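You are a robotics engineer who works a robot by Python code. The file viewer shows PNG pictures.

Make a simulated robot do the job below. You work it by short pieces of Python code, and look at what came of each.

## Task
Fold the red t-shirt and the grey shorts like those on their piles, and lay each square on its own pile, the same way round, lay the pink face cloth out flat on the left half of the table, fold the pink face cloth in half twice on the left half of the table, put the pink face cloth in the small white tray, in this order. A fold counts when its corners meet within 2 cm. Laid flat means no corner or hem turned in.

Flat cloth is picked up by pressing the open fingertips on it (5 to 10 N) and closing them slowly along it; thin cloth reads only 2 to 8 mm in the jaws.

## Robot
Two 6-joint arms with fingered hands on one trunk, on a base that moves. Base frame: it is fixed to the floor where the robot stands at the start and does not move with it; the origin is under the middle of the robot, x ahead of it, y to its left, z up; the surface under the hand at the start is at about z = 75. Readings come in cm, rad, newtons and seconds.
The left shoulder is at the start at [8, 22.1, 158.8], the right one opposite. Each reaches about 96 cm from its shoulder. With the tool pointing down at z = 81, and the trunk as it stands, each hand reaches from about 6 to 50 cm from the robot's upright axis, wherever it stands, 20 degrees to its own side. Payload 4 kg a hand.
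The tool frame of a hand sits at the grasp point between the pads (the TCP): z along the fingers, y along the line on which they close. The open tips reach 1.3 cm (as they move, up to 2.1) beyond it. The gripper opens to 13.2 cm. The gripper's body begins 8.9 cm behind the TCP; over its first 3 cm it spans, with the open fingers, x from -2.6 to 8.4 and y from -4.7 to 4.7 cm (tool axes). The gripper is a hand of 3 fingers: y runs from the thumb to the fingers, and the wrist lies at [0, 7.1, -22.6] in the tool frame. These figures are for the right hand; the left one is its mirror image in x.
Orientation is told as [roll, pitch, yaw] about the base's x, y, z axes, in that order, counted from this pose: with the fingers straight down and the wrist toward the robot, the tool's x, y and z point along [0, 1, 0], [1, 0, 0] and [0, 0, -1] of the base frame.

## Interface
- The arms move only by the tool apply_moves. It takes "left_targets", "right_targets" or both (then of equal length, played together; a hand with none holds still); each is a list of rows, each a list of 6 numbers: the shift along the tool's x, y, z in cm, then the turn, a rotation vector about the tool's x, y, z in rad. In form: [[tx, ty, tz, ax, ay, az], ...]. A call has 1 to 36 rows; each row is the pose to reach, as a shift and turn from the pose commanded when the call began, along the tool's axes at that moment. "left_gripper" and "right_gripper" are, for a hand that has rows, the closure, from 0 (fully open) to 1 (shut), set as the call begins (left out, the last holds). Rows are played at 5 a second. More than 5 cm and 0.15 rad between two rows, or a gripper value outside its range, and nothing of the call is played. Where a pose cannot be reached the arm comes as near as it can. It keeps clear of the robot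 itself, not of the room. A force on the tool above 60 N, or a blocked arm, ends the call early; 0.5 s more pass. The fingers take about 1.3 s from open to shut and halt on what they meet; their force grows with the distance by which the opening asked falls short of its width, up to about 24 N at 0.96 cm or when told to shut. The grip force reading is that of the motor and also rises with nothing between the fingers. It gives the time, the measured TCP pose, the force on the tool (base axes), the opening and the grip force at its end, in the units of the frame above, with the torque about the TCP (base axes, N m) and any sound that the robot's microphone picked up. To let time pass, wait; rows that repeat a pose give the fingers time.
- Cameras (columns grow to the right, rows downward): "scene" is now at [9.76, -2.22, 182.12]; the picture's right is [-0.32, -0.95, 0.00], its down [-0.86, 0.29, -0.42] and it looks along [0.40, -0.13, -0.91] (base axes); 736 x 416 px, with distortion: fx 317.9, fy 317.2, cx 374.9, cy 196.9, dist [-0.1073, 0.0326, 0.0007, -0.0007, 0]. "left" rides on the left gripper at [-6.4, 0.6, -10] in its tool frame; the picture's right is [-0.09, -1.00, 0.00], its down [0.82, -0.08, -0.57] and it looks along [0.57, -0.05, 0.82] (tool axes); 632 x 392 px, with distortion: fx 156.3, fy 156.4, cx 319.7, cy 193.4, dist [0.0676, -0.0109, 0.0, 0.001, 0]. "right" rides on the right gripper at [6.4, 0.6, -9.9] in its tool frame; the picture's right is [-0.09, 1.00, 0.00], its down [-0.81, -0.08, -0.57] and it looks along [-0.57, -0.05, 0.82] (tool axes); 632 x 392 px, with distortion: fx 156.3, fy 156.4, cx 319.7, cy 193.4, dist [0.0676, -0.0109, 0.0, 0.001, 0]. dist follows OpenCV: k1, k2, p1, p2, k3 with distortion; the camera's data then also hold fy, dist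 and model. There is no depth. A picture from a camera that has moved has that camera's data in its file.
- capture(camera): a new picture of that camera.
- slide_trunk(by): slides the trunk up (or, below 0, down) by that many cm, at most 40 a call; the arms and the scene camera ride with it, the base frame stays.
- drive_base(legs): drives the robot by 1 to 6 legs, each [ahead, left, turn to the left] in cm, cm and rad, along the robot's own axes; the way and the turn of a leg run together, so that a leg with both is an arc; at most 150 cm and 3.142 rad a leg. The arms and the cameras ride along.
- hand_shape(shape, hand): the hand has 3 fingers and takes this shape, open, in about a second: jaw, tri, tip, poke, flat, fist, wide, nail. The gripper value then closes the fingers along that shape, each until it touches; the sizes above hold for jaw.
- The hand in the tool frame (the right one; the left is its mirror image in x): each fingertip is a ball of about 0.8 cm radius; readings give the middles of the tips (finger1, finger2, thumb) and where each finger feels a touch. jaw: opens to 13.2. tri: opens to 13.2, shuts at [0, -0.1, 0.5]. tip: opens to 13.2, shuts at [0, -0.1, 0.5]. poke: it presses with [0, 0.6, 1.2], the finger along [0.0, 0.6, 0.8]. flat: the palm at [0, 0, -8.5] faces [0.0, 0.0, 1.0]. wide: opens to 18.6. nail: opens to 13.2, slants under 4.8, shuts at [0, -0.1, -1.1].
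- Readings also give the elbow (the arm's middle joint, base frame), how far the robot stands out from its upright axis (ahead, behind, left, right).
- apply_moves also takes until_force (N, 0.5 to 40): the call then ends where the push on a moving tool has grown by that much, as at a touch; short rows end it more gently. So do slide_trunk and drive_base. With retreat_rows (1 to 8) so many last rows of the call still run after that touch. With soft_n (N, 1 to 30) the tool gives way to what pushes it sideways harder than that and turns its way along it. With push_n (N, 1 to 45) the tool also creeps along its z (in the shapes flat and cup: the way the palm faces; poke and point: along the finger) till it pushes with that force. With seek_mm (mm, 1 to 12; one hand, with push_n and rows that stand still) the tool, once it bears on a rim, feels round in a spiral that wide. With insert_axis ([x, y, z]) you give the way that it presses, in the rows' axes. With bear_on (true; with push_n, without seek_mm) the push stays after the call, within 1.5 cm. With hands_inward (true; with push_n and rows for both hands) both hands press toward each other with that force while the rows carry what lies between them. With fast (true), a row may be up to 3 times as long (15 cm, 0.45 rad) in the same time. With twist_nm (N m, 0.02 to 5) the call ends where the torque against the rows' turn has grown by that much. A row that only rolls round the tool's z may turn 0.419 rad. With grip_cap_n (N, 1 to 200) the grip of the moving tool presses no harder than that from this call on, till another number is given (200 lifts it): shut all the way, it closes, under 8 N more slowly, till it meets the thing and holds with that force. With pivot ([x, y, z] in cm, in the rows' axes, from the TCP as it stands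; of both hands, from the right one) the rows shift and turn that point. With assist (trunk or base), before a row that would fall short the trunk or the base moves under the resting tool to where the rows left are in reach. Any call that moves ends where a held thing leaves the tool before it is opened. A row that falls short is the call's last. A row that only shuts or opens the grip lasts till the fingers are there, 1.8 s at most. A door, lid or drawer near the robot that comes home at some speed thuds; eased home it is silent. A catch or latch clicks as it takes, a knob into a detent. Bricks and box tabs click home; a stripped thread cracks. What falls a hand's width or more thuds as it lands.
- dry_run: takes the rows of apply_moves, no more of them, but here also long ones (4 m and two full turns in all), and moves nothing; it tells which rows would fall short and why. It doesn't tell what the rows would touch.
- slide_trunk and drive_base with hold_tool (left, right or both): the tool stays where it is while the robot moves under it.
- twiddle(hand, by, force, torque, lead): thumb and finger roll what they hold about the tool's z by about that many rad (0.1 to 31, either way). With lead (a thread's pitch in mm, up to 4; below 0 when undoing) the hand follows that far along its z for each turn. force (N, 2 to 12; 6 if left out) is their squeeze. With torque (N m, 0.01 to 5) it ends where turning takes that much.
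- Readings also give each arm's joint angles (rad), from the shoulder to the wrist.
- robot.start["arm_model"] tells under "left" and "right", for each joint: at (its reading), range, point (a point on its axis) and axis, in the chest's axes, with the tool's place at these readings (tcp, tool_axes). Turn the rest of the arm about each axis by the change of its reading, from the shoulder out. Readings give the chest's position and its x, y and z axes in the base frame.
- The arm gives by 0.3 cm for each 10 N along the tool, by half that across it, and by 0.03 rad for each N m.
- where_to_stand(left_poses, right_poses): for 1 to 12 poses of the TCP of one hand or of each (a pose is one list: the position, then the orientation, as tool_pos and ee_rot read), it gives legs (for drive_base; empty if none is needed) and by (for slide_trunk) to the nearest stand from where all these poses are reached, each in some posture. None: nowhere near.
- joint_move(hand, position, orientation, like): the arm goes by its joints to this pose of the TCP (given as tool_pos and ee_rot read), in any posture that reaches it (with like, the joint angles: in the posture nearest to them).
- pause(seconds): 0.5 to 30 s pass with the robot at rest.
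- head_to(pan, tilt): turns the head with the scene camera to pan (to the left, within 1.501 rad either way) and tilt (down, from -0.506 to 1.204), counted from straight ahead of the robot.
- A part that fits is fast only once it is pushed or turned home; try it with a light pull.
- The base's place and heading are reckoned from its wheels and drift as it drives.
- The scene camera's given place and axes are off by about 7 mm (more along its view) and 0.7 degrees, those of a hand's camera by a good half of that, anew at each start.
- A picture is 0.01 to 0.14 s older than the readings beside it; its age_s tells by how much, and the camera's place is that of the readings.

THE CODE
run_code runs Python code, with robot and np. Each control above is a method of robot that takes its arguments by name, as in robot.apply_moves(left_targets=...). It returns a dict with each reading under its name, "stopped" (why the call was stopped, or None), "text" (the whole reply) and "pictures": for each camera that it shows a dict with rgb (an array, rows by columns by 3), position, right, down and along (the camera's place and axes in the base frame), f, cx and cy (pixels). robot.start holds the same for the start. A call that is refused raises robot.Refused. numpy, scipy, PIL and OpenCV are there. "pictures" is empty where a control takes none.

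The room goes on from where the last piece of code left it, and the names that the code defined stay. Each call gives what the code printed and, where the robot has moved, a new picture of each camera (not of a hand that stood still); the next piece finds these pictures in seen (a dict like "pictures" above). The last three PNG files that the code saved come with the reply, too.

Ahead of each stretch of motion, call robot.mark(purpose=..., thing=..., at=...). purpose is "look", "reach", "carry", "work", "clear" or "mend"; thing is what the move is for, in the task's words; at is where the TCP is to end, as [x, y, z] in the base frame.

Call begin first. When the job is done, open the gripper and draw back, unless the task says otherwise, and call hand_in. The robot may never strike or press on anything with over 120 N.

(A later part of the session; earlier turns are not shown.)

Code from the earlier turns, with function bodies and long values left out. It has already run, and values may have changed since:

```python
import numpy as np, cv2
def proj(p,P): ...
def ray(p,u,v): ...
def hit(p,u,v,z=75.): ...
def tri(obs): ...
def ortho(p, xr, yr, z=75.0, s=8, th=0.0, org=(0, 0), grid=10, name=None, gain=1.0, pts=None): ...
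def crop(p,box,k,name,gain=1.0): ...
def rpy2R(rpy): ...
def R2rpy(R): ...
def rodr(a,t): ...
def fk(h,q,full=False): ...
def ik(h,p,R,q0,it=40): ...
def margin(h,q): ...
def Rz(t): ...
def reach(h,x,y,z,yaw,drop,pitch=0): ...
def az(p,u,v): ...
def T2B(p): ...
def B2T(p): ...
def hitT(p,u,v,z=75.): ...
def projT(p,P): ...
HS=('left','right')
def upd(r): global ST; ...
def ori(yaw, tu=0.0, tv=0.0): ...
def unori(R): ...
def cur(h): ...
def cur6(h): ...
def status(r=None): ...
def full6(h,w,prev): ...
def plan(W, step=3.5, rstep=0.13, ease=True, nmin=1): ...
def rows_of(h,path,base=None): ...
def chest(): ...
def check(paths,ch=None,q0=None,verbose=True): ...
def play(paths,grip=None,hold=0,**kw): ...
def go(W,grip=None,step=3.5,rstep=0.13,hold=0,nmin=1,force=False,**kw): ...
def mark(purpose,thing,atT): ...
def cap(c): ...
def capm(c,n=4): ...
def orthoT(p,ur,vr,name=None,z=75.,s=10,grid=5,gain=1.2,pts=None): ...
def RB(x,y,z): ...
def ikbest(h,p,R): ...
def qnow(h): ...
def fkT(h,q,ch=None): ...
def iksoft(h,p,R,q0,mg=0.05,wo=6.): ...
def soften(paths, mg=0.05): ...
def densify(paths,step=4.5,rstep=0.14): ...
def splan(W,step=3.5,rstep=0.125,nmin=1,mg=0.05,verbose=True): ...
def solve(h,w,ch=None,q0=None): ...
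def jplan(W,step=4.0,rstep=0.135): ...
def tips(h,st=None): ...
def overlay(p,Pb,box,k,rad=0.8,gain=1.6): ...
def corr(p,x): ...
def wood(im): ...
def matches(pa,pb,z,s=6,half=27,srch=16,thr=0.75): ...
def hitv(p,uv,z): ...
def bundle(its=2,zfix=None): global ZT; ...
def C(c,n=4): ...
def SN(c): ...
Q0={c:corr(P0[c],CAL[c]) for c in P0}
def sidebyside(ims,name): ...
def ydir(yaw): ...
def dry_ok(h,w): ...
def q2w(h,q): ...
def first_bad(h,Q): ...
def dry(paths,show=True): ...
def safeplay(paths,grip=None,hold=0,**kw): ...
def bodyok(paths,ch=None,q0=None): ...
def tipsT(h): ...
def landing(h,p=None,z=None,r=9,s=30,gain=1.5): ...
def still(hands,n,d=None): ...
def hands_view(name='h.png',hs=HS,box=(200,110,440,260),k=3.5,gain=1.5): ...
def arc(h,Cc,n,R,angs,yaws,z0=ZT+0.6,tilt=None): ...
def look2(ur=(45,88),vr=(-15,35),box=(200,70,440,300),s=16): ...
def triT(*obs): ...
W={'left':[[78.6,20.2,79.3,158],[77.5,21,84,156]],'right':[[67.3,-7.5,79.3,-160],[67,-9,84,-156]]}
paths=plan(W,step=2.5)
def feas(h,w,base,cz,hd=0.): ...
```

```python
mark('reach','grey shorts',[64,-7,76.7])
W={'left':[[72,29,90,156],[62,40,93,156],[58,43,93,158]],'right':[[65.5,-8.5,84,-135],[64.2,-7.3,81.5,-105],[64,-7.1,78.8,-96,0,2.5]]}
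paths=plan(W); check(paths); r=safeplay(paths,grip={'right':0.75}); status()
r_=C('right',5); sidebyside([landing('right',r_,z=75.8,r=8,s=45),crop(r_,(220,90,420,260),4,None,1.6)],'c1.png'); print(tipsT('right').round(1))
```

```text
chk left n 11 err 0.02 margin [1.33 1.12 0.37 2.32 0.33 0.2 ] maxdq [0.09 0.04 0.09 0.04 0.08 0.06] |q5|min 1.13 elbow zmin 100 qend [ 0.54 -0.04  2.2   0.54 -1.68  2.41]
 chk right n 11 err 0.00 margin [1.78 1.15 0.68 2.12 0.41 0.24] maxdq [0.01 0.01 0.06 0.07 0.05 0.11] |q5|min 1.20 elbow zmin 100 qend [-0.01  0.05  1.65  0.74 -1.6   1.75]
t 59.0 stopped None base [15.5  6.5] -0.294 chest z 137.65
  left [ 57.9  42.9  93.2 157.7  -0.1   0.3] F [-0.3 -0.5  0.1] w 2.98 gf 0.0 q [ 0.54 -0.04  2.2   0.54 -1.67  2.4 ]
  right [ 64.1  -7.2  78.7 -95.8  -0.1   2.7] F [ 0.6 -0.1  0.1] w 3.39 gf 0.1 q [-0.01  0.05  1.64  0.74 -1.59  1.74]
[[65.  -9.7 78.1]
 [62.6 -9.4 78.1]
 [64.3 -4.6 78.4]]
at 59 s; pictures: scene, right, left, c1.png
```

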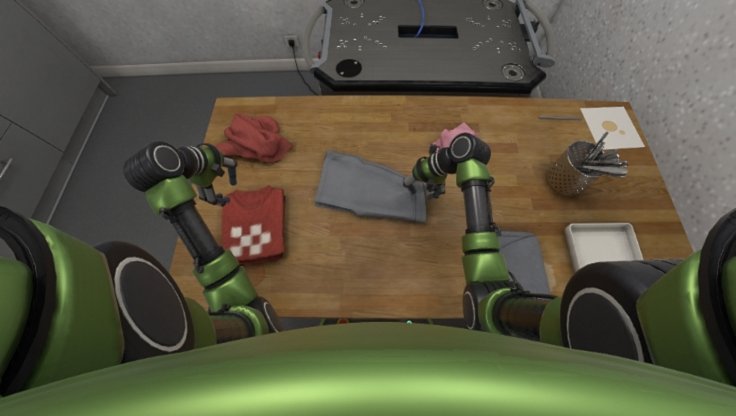

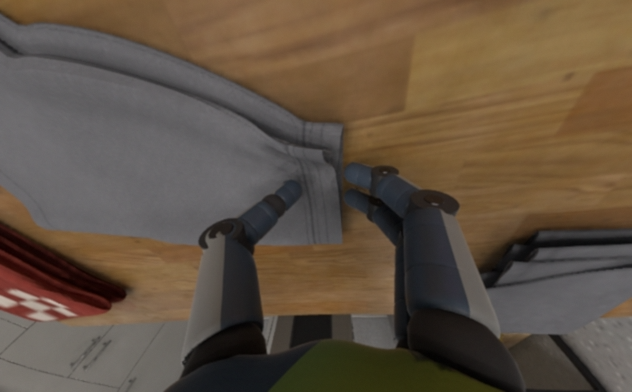

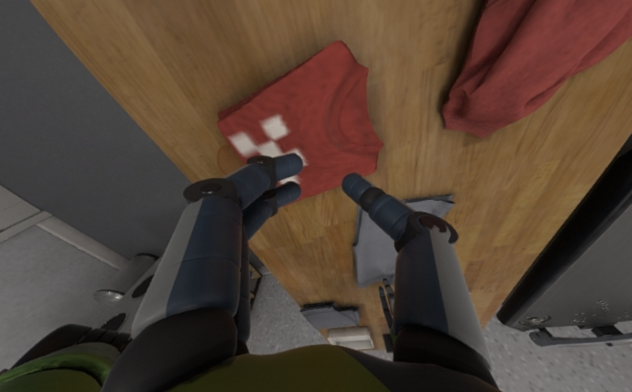

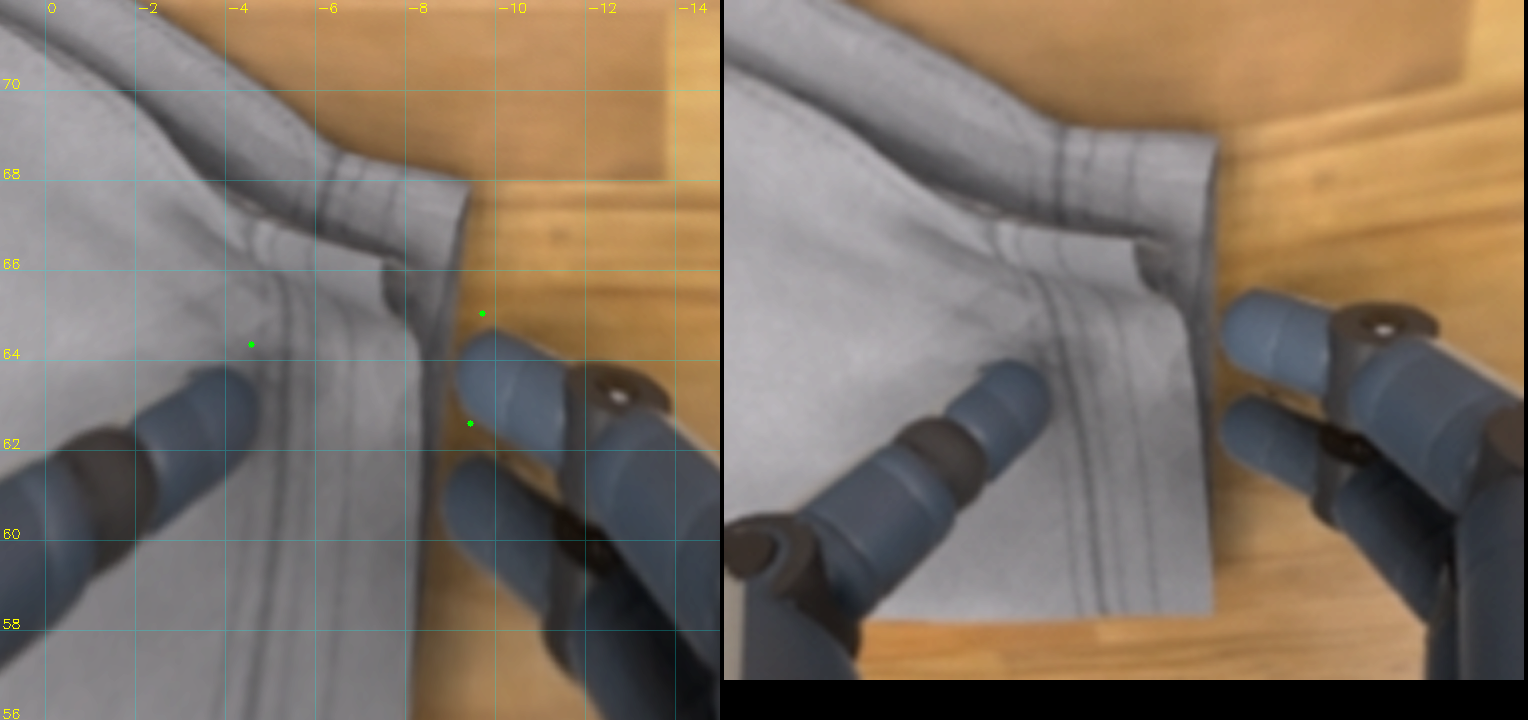

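```python
def press(T,push=7,n=5):
    # T: {hand: pose6}; go there (just above touch) and creep until the push is reached
    paths={h:np.array([np.array(w,float)]*n) for h,w in T.items()}
    return play(paths,push_n=push)
def pinch(hs,push=7,n=4):
    r=upd(robot.apply_moves(**still(hs,n),**{h+'_gripper':1.0 for h in hs},push_n=push,grip_cap_n=7))
    w1={h:r[h+'_grip_width'] for h in hs}
    r=upd(robot.apply_moves(**still(hs,1),**{h+'_gripper':1.0 for h in hs},grip_cap_n=200)); print('after slow close',w1); return r
r=press({'right':[63.7,-7.1,77.3,-96,0,2.5]},n=4); status(); print(tipsT('right').round(2)); hands_view('h0.png',hs=['right'],box=(240,110,400,250),k=5,gain=1.6)
r=pinch(['right']); status(); print(r['right_fingertips']); hands_view('h.png',hs=['right'],box=(240,110,400,250),k=5,gain=1.6)
```

```text
t 60.2 stopped None base [15.5  6.5] -0.294 chest z 137.89
  left [ 57.9  42.9  93.2 157.6   0.    0.4] F [-0.1  0.2  0.7] w 2.98 gf 0.1 q [ 0.54 -0.04  2.2   0.54 -1.67  2.4 ]
  right [ 63.6  -7.1  76.6 -96.   -0.1   2.8] F [-0.4  0.6  5.9] w 3.39 gf 0.0 q [-0.01  0.04  1.59  0.74 -1.54  1.7 ]
[[64.53 -9.6  76.07]
 [62.09 -9.31 76.  ]
 [63.84 -4.64 76.29]]
after slow close {'right': 1.64}
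t 62.6 stopped None base [15.5  6.5] -0.292 chest z 137.88
  left [ 57.9  43.   93.2 157.7  -0.2   0.4] F [-0.   0.1  0.6] w 2.98 gf 0.0 q [ 0.54 -0.04  2.2   0.54 -1.67  2.4 ]
  right [ 63.7  -6.7  76.6 -95.8   0.    3. ] F [-0.1  1.7  8.8] w 1.08 gf 23.4 q [-0.01  0.04  1.59  0.74 -1.54  1.7 ]
[[1.14, 0.5, 0.63], [-1.21, 0.15, 0.51], [-0.01, -1.96, 0.11]]
at 63 s; pictures: scene, right, h0.png, h.png
```

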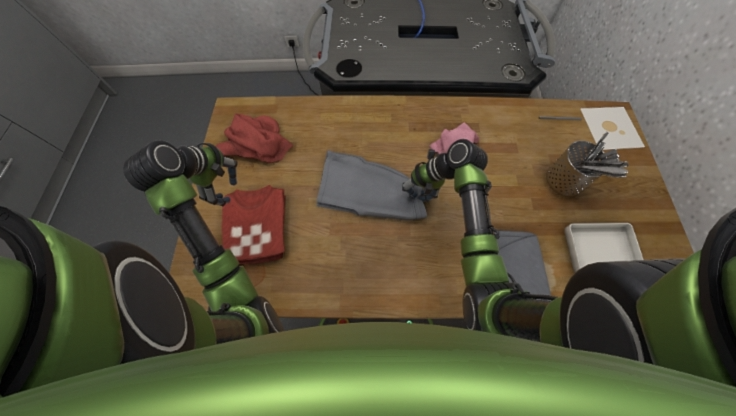

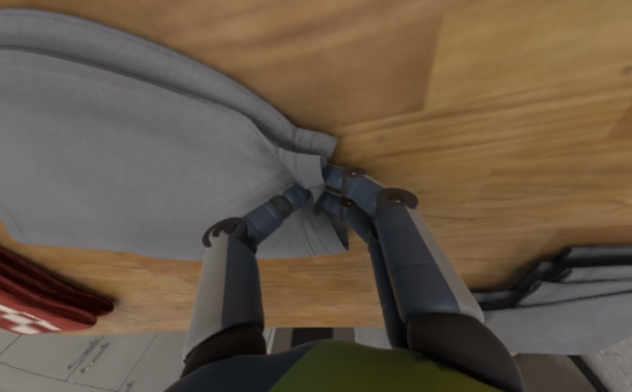

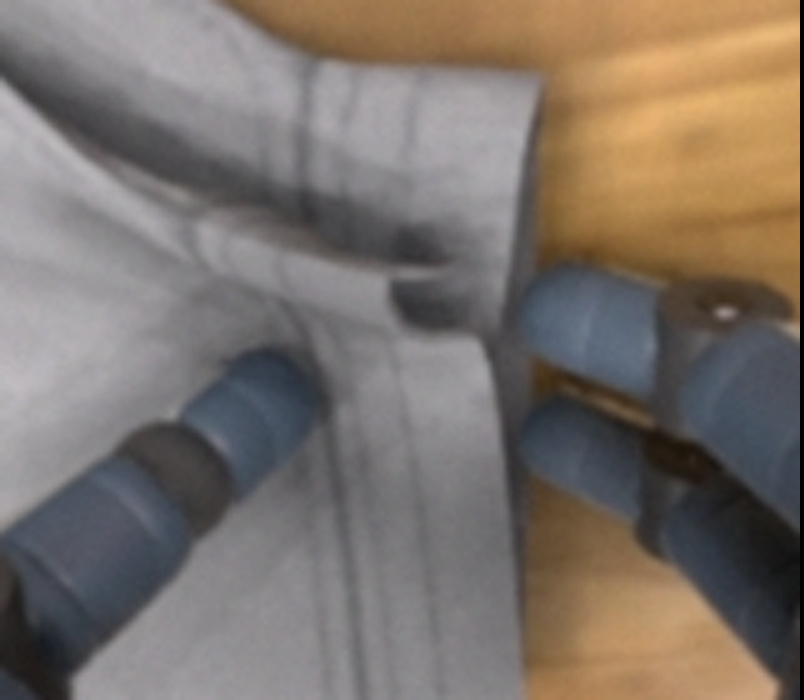

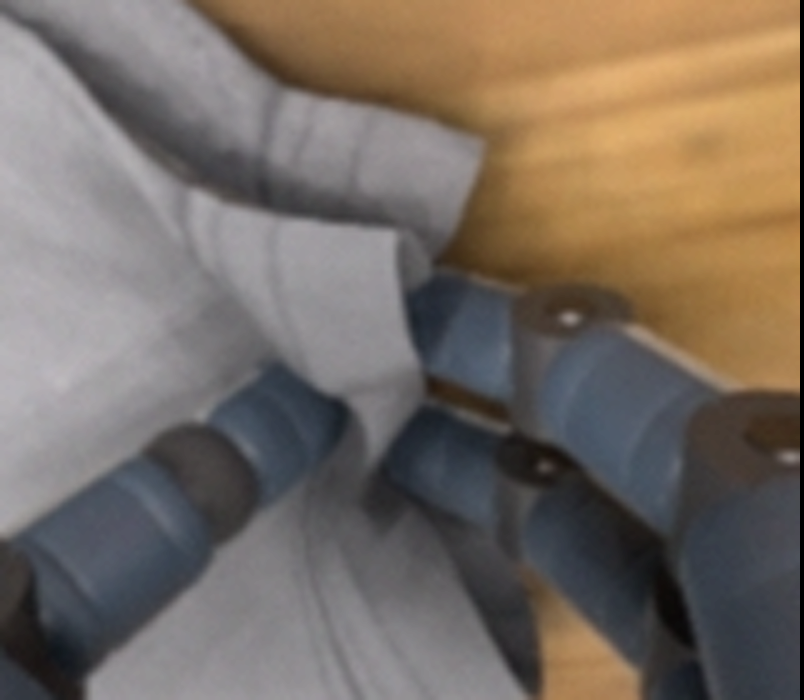

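```python
mark('carry','grey shorts',[39.5,-22,80])
W={'right':[[63.7,-6.3,79,-96,0,2.5],[63.6,-4.5,83,-96,0,0]]}
paths=plan(W,step=2.2); r=safeplay(paths); status(); hands_view('h.png',hs=['right'],box=(180,70,440,280),k=4.5,gain=1.6)
sidebyside([crop(C('scene'),(380,150,470,235),9,None,1.4),crop(C('left'),(340,255,420,320),11,None,1.8)],'c1.png')
```

```text
t 64.2 stopped None base [15.5  6.5] -0.294 chest z 137.82
  left [ 58.   42.9  93.2 157.6   0.    0.4] F [ 0.6  0.5 -0.9] w 2.98 gf 0.1 q [ 0.54 -0.04  2.2   0.54 -1.68  2.4 ]
  right [ 63.5  -4.5  82.7 -96.1  -0.2  -0.4] F [-0.8 -0.2 -1.6] w 0.79 gf 23.6 q [-0.1   0.05  1.77  0.68 -1.63  1.89]
at 64 s; pictures: scene, right, h.png, c1.png
```

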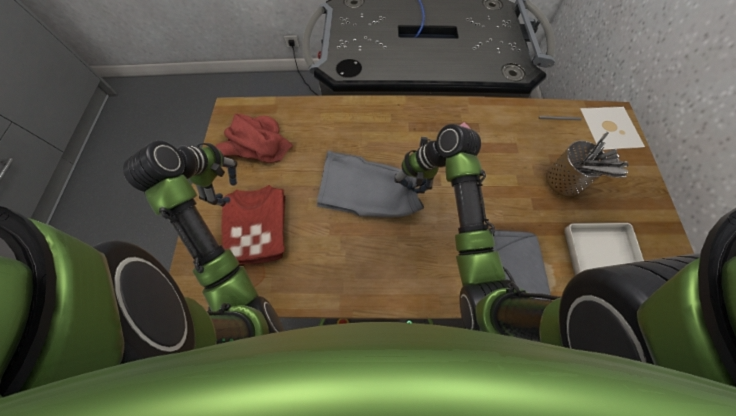

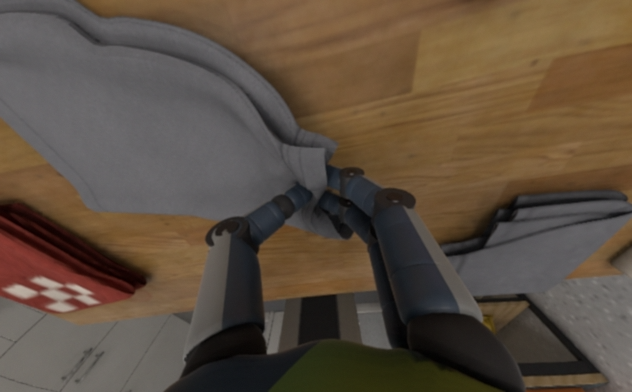

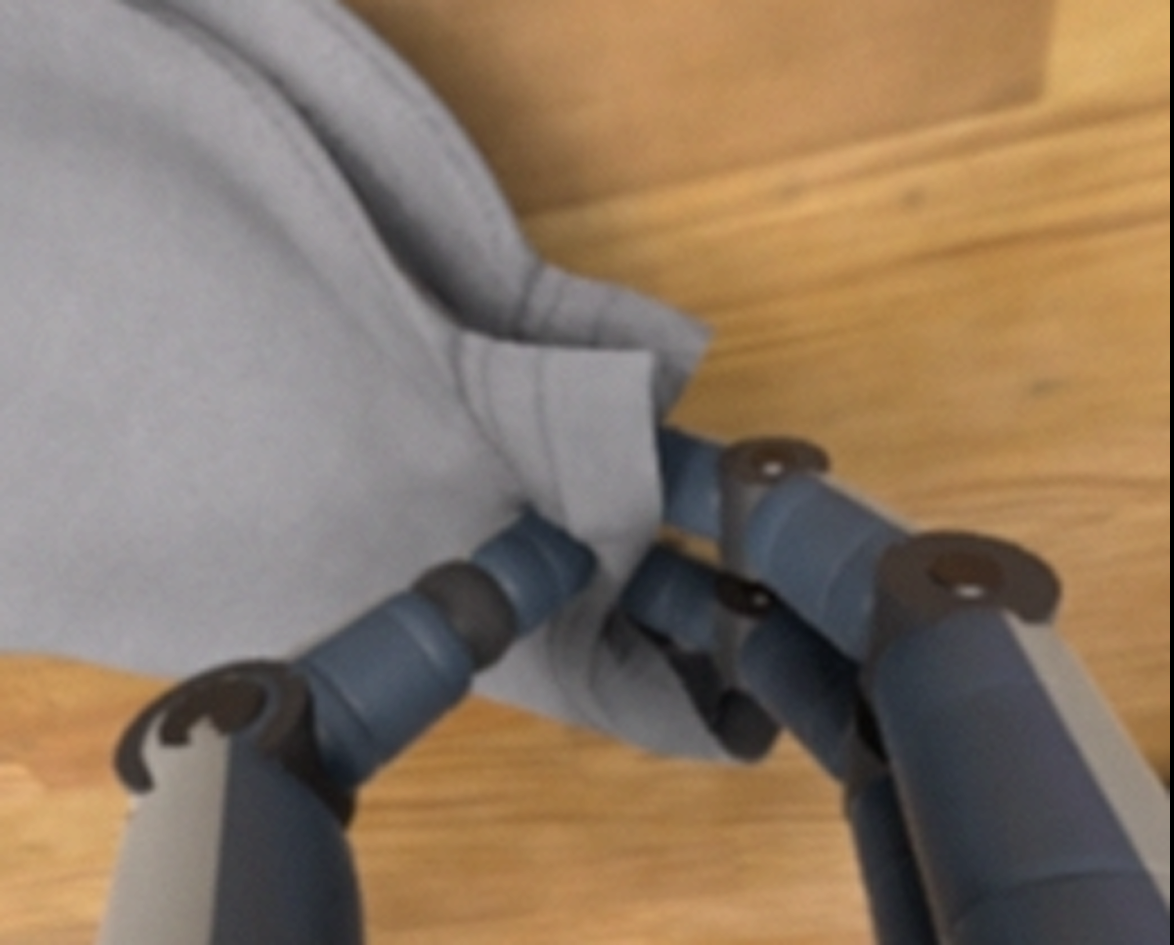

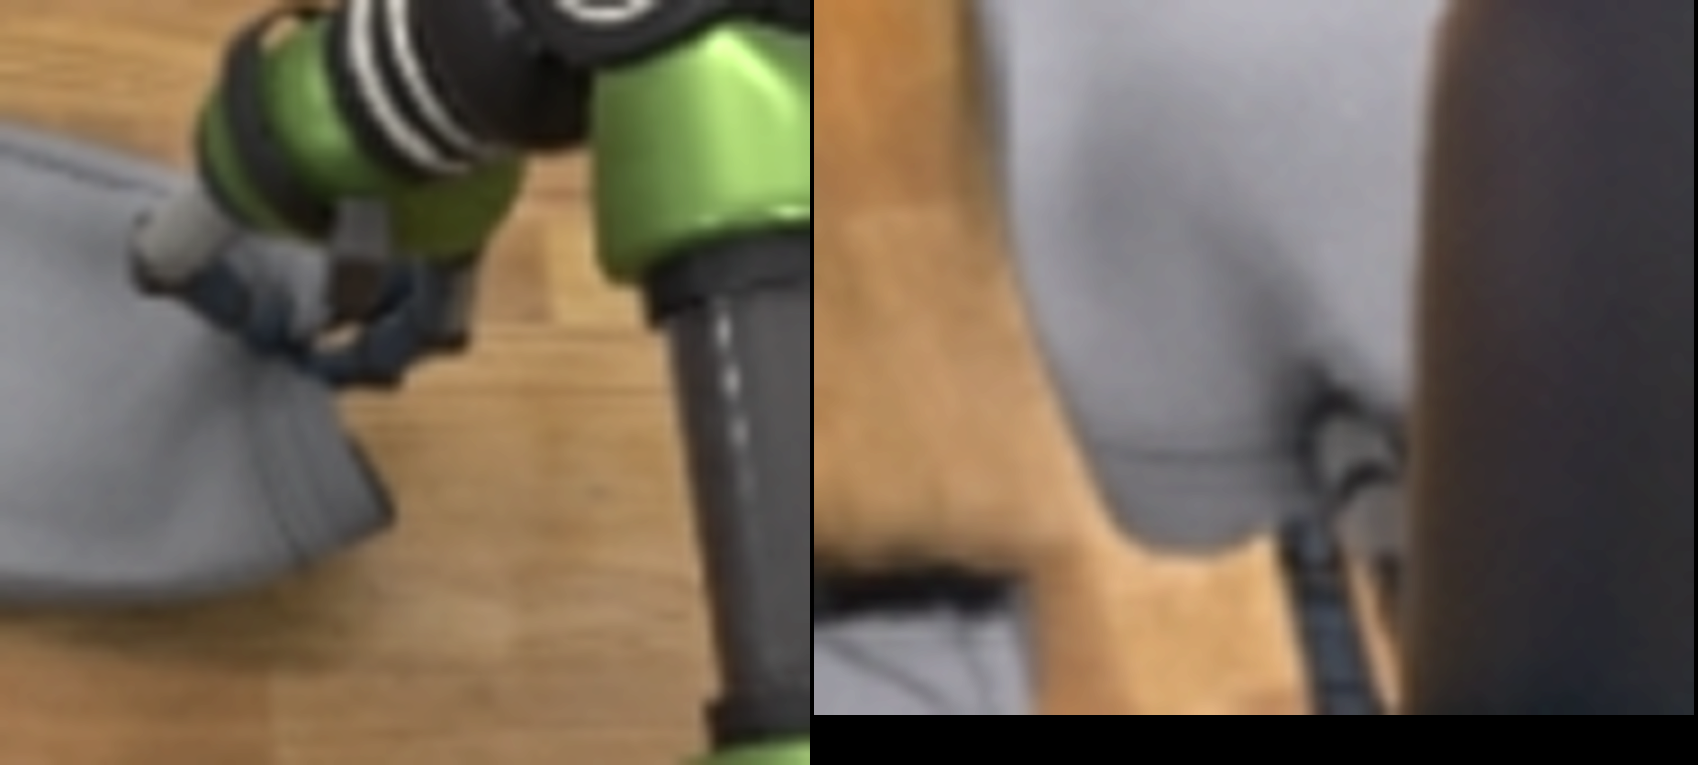

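```python
W={'right':[[61.5,2,91,-94],[58,10,98.5,-90],[55,14,102,-87]]}
paths=plan(W,step=3.2); check(paths); r=safeplay(paths); status()
r=upd(robot.slide_trunk(by=9.5)); status()
```

```text
chk right n 11 err 0.01 margin [1.26 1.22 0.43 2.18 0.1  0.53] maxdq [0.06 0.03 0.06 0.01 0.03 0.07] |q5|min 1.63 elbow zmin 101 qend [-0.6   0.26  2.13  0.62 -1.91  2.48]
t 67.5 stopped None base [15.5  6.5] -0.294 chest z 137.68
  left [ 58.   43.   93.2 157.6  -0.1   0.3] F [-0.3  0.5 -0.3] w 2.98 gf 0.0 q [ 0.54 -0.04  2.2   0.54 -1.67  2.4 ]
  right [ 55.1  13.8 101.8 -87.2   0.1  -0.2] F [-0.  -0.2 -0.7] w 0.77 gf 24.3 q [-0.61  0.24  2.14  0.61 -1.9   2.47]
t 69.4 stopped None base [15.5  6.5] -0.294 chest z 147.22
  left [ 58.1  43.  102.7 157.7  -0.3   0.3] F [ 0.4  0.3 -0.9] w 2.98 gf 0.1 q [ 0.54 -0.04  2.2   0.54 -1.68  2.4 ]
  right [ 55.   13.8 111.4 -87.2   0.1  -0.2] F [ 0.2  0.1 -1. ] w 0.78 gf 23.8 q [-0.61  0.25  2.14  0.61 -1.9   2.47]
at 69 s; pictures: scene, right, left
```

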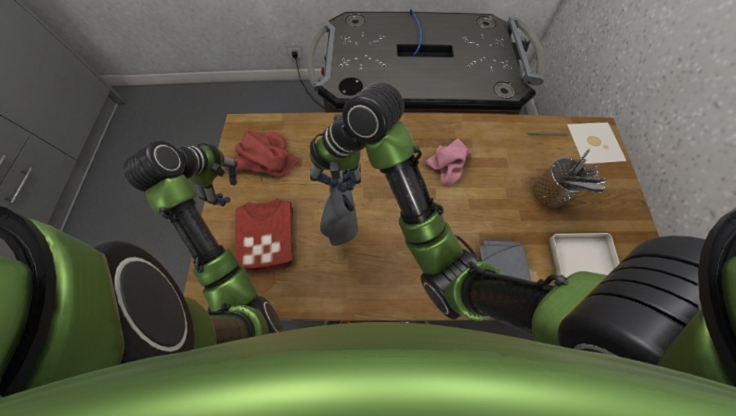

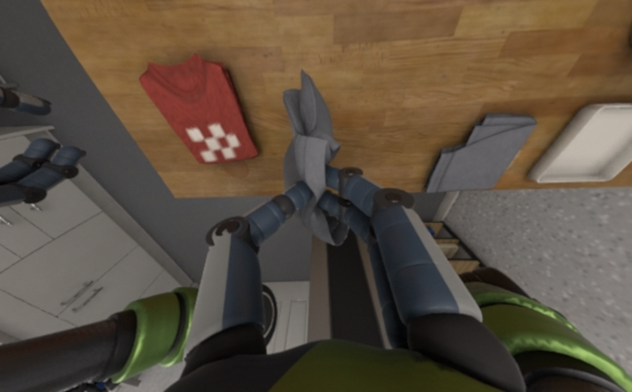

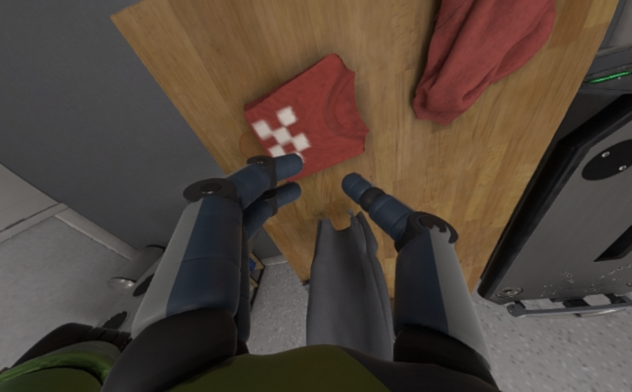

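```python
l_=C('left',6); r_=C('right',6); s_=C('scene',6)
sidebyside([crop(s_,(300,150,380,255),8,None,1.6),crop(r_,(265,55,375,255),4.2,None,1.6),crop(l_,(290,195,410,365),5,None,2)],'c1.png')
```

```text
at 74 s; pictures: c1.png
```

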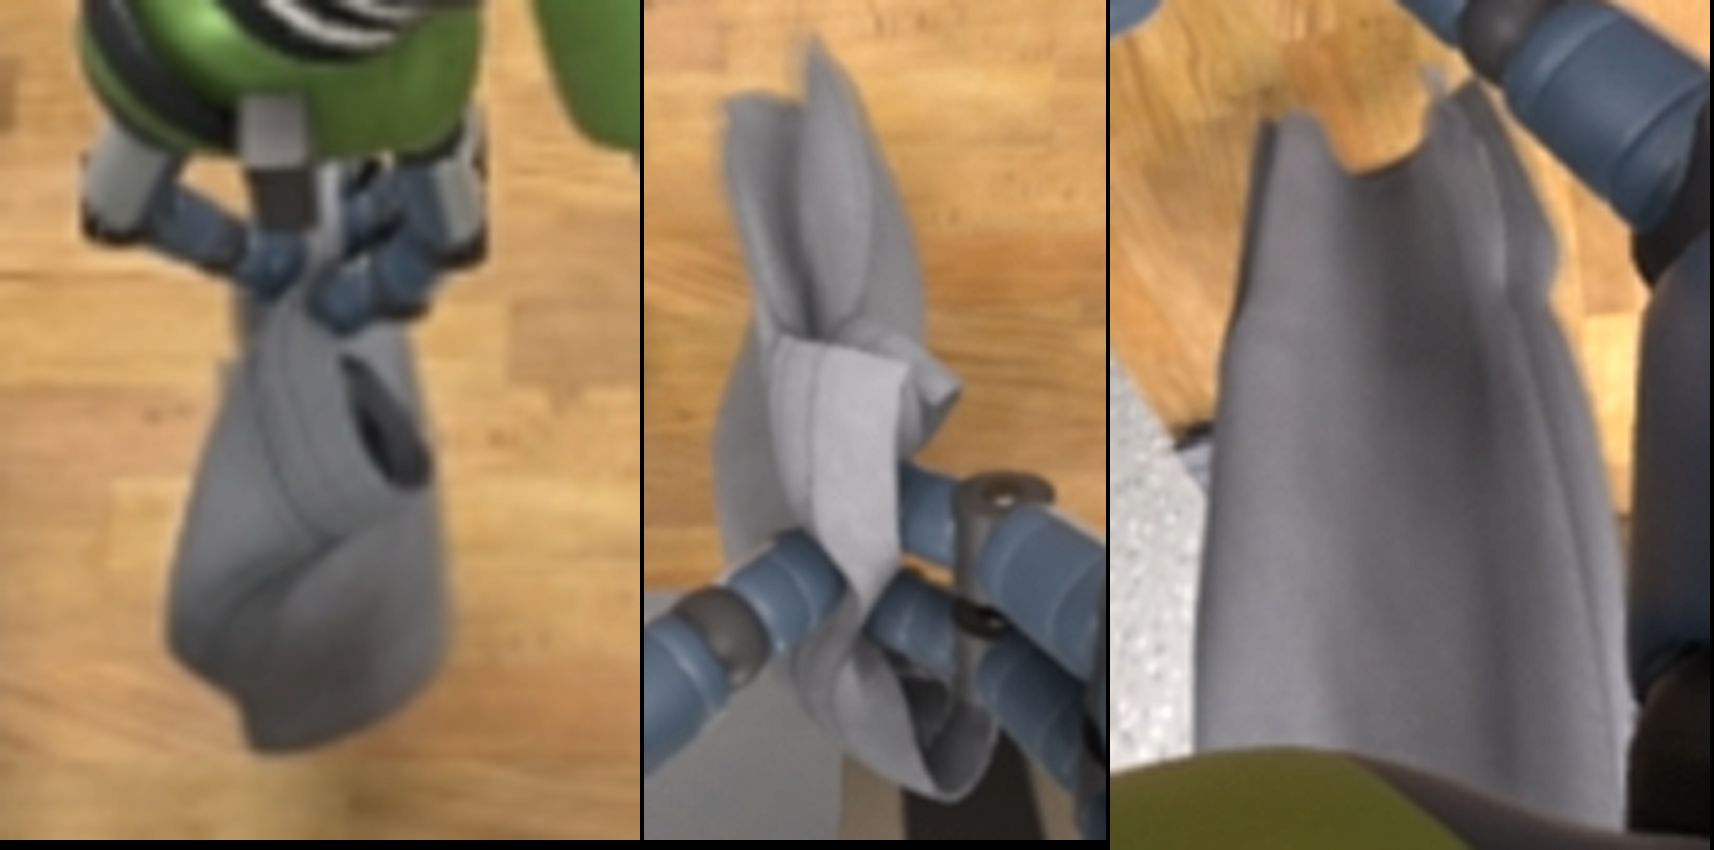

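```python
r=upd(robot.drive_base(legs=[[-15.5,-35.5,0.008]])); status()
l_=C('left',4); r_=C('right',4); s_=C('scene',4)
orthoT(s_,(25,70),(-60,0),'o_s.png',s=16,z=78,gain=1.3)
sidebyside([orthoT(r_,(25,60),(-45,-10),None,s=20,z=78,gain=1.5),crop(l_,(260,150,440,365),3.3,None,2)],'c1.png')
```

```text
t 79.8 stopped None base [ -0.6 -29.7] -0.295 chest z 147.13
  left [ 42.5   6.2 102.8 157.4  -0.1   0.2] F [-0.7  0.1  0. ] w 2.98 gf 0.1 q [ 0.54 -0.04  2.2   0.54 -1.68  2.4 ]
  right [ 39.3 -22.9 111.3 -87.4   0.1  -0.1] F [ 0.2  0.7 -0.6] w 0.78 gf 24.4 q [-0.61  0.24  2.14  0.61 -1.9   2.48]
at 81 s; pictures: scene, right, left, o_s.png, c1.png
```

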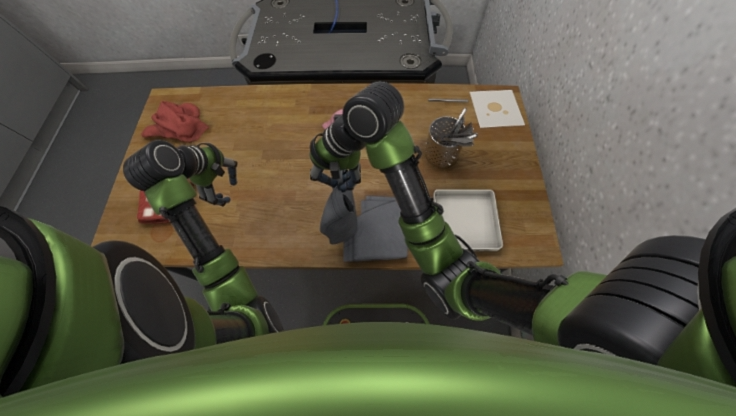

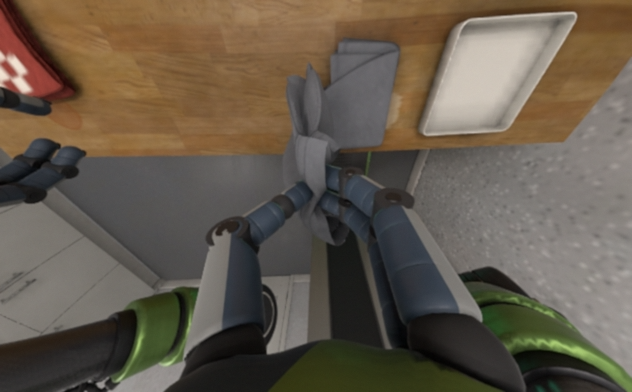

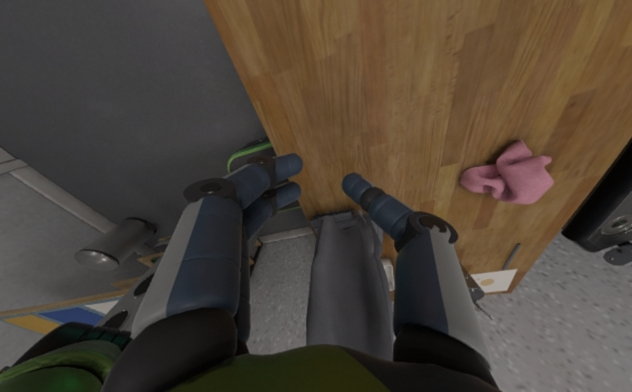

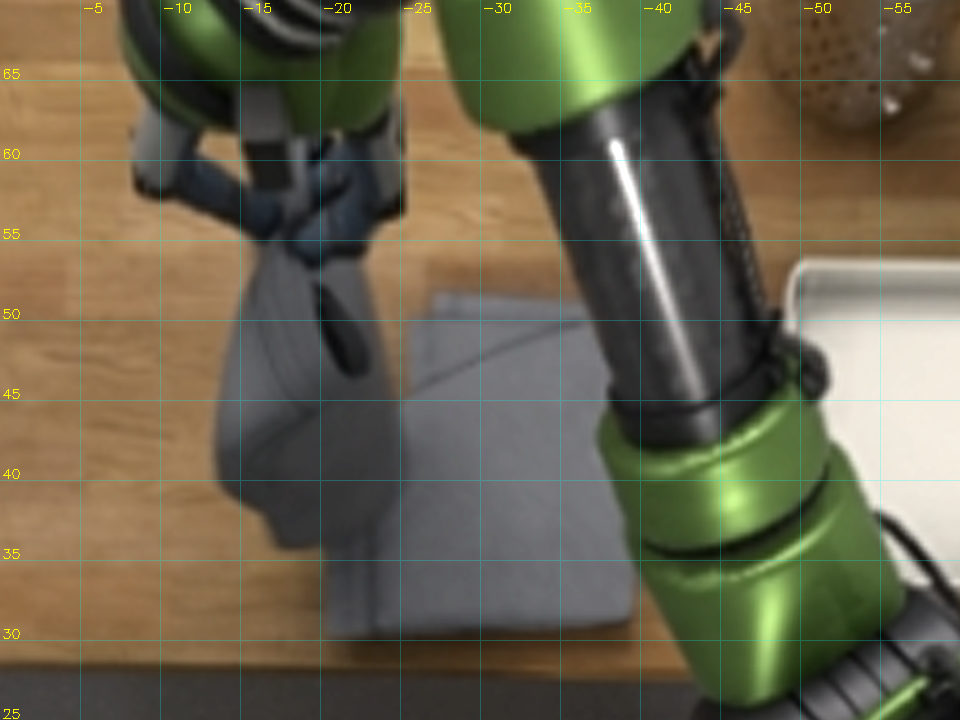

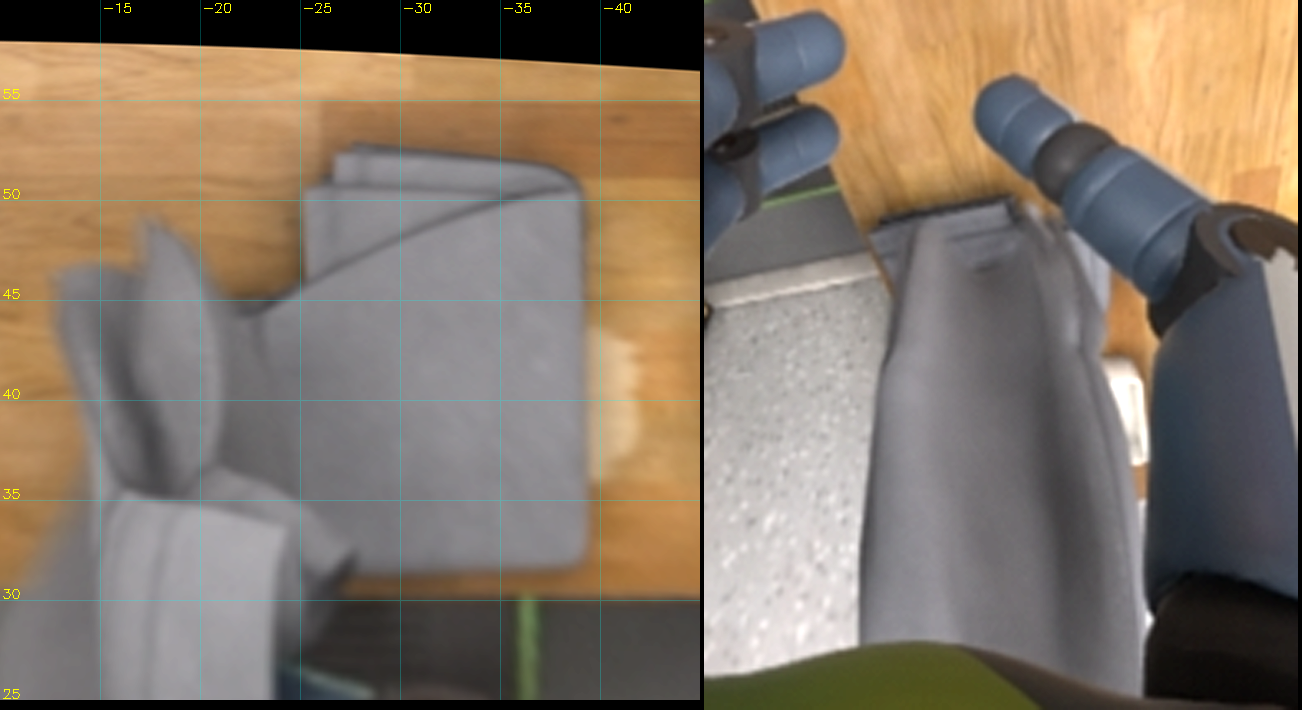

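```python
W={'right':[[39.2,-27,108.6,-87],[39.2,-33,104,-87],[39.2,-40,97.5,-87],[39.2,-46,91,-87]]}
paths=plan(W,step=2.4); check(paths); r=safeplay(paths); status()
def lookpile(ur=(25,60),vr=(-55,-10),z=78.4,cams=('scene','right'),s=19):
    sidebyside([orthoT(C(c,4),ur,vr,None,s=s,z=z,gain=1.5) for c in cams],'c1.png')
lookpile()
```

```text
chk right n 15 err 0.02 margin [1.28 1.   0.38 2.13 0.1  0.54] maxdq [0.05 0.04 0.04 0.02 0.01 0.07] |q5|min 1.81 elbow zmin 109 qend [ 0.03 -0.15  1.96  0.72 -1.81  1.66]
t 87.5 stopped None base [ -0.6 -29.7] -0.295 chest z 147.13
  left [ 42.4   6.4 102.8 157.4  -0.1   0.2] F [ 0.1 -0.6 -0.1] w 2.98 gf 0.1 q [ 0.54 -0.04  2.2   0.54 -1.68  2.4 ]
  right [ 39.4 -46.1  91.2 -87.    0.   -0.2] F [-0.1 -0.2 -0.9] w 0.78 gf 23.6 q [ 0.03 -0.15  1.95  0.72 -1.8   1.65]
at 88 s; pictures: scene, right, c1.png
```

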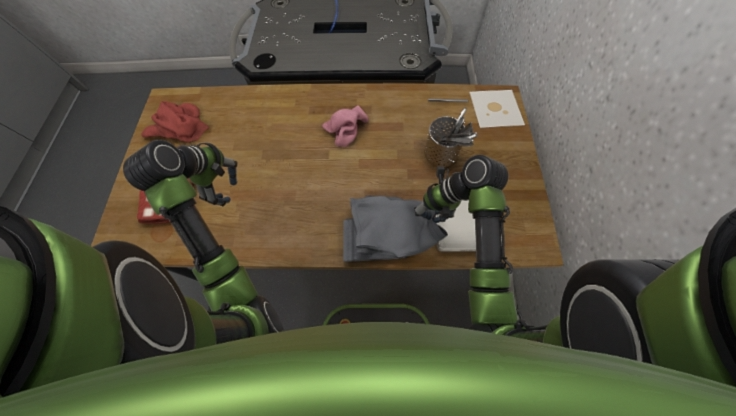

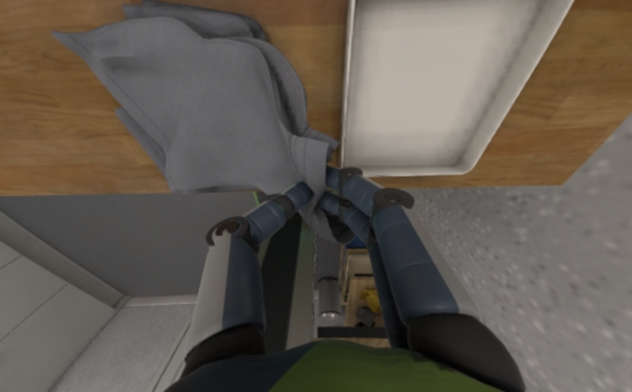

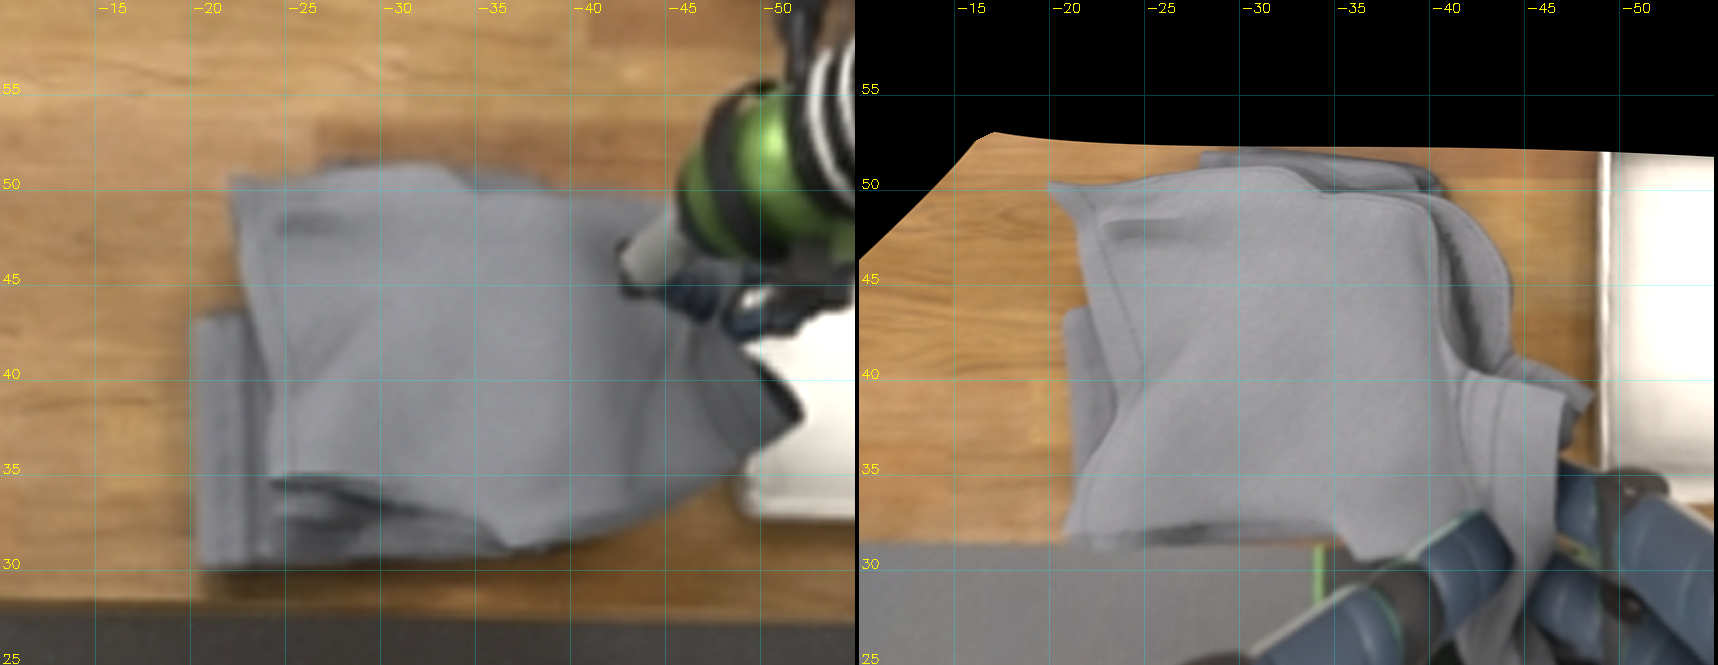

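```python
l_=C('left',6); r_=C('right',6); s_=C('scene',8)
def triO(*obs,z=78.4): return triT(*[(p,*projT(p,[u,v,z])) for p,u,v in obs])
print('outer',triO((s_,50.8,-22.0),(r_,50.3,-19.9)))
print('inner',triO((s_,34.7,-24.2),(r_,31.9,-20.7)))
print('crotch',triO((s_,31.2,-36.5),(r_,30.6,-36.0)))
sidebyside([crop(s_,(335,185,455,270),8,None,1.6),crop(l_,(240,185,420,370),4,None,2)],'c1.png')
crop(r_,(40,0,370,250),4.5,'c2.png',1.7);
```

```text
outer (array([ 49.9, -22.2,  80.4]), array([0.02, 0.02]))
inner (array([ 33.9, -24.3,  81.6]), array([0.08, 0.08]))
crotch (array([ 31.1, -36.4,  79.1]), array([0.07, 0.07]))
at 88 s; pictures: c1.png, c2.png
```

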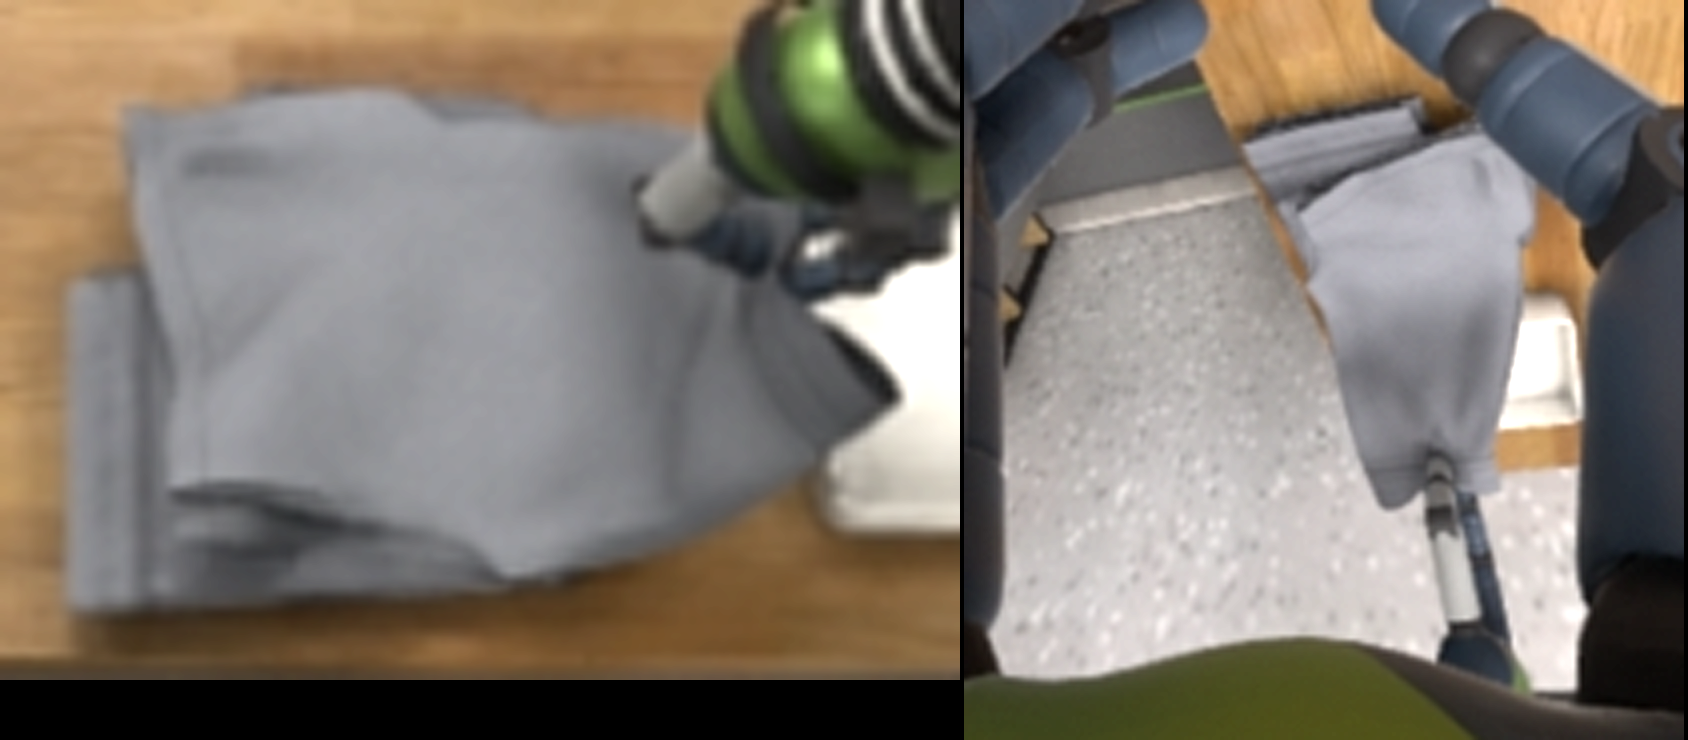

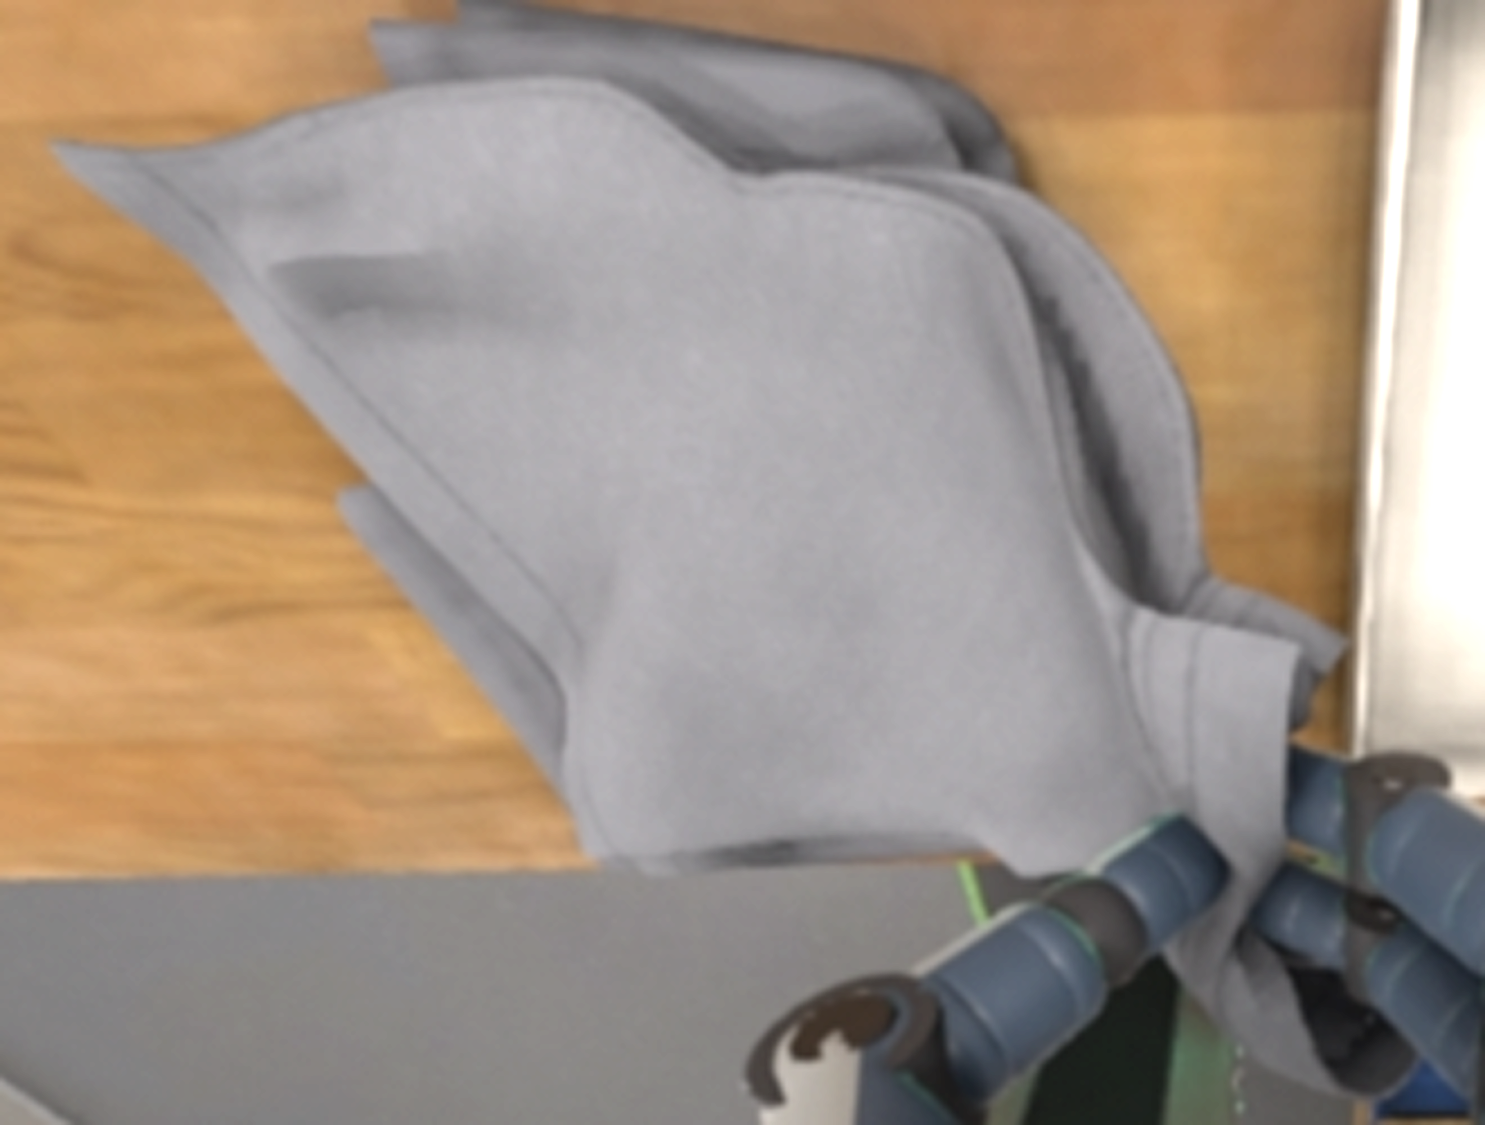

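```python
W={'right':[[39.3,-49,88.6,-87],[39.4,-51.3,86.8,-87]],'left':[[42,0,92,155,0,-15],[42,-9,84,150,0,-32]]}
paths=plan(W,step=3); check(paths); r=safeplay(paths,grip={'left':0.45}); status()
lookpile(); l_=C('left',6); crop(l_,(220,140,420,290),7,'c2.png',2);
```

```text
chk right n 10 err 0.02 margin [1.68 1.01 0.62 2.14 0.19 1.35] maxdq [0.02 0.01 0.02 0.   0.01 0.03] |q5|min 1.80 elbow zmin 110 qend [ 0.19 -0.13  1.82  0.7  -1.82  1.46]
 chk left n 10 err 0.00 margin [1.32 0.99 0.39 1.78 0.35 0.6 ] maxdq [0.02 0.03 0.08 0.08 0.05 0.05] |q5|min 1.31 elbow zmin 109 qend [ 0.46 -0.16  1.61  1.08 -1.31  2.13]
t 90.8 stopped None base [ -0.6 -29.7] -0.295 chest z 147.13
  left [ 42.   -9.   84.  150.4  -0.1 -31.8] F [-0.1 -0.2  0.1] w 7.25 gf 0.1 q [ 0.46 -0.16  1.6   1.08 -1.3   2.12]
  right [ 39.1 -51.4  86.7 -87.   -0.1   0.3] F [ 0.2  0.6 -0.2] w 0.78 gf 23.9 q [ 0.19 -0.15  1.82  0.7  -1.81  1.45]
at 91 s; pictures: scene, right, left, c1.png, c2.png
```

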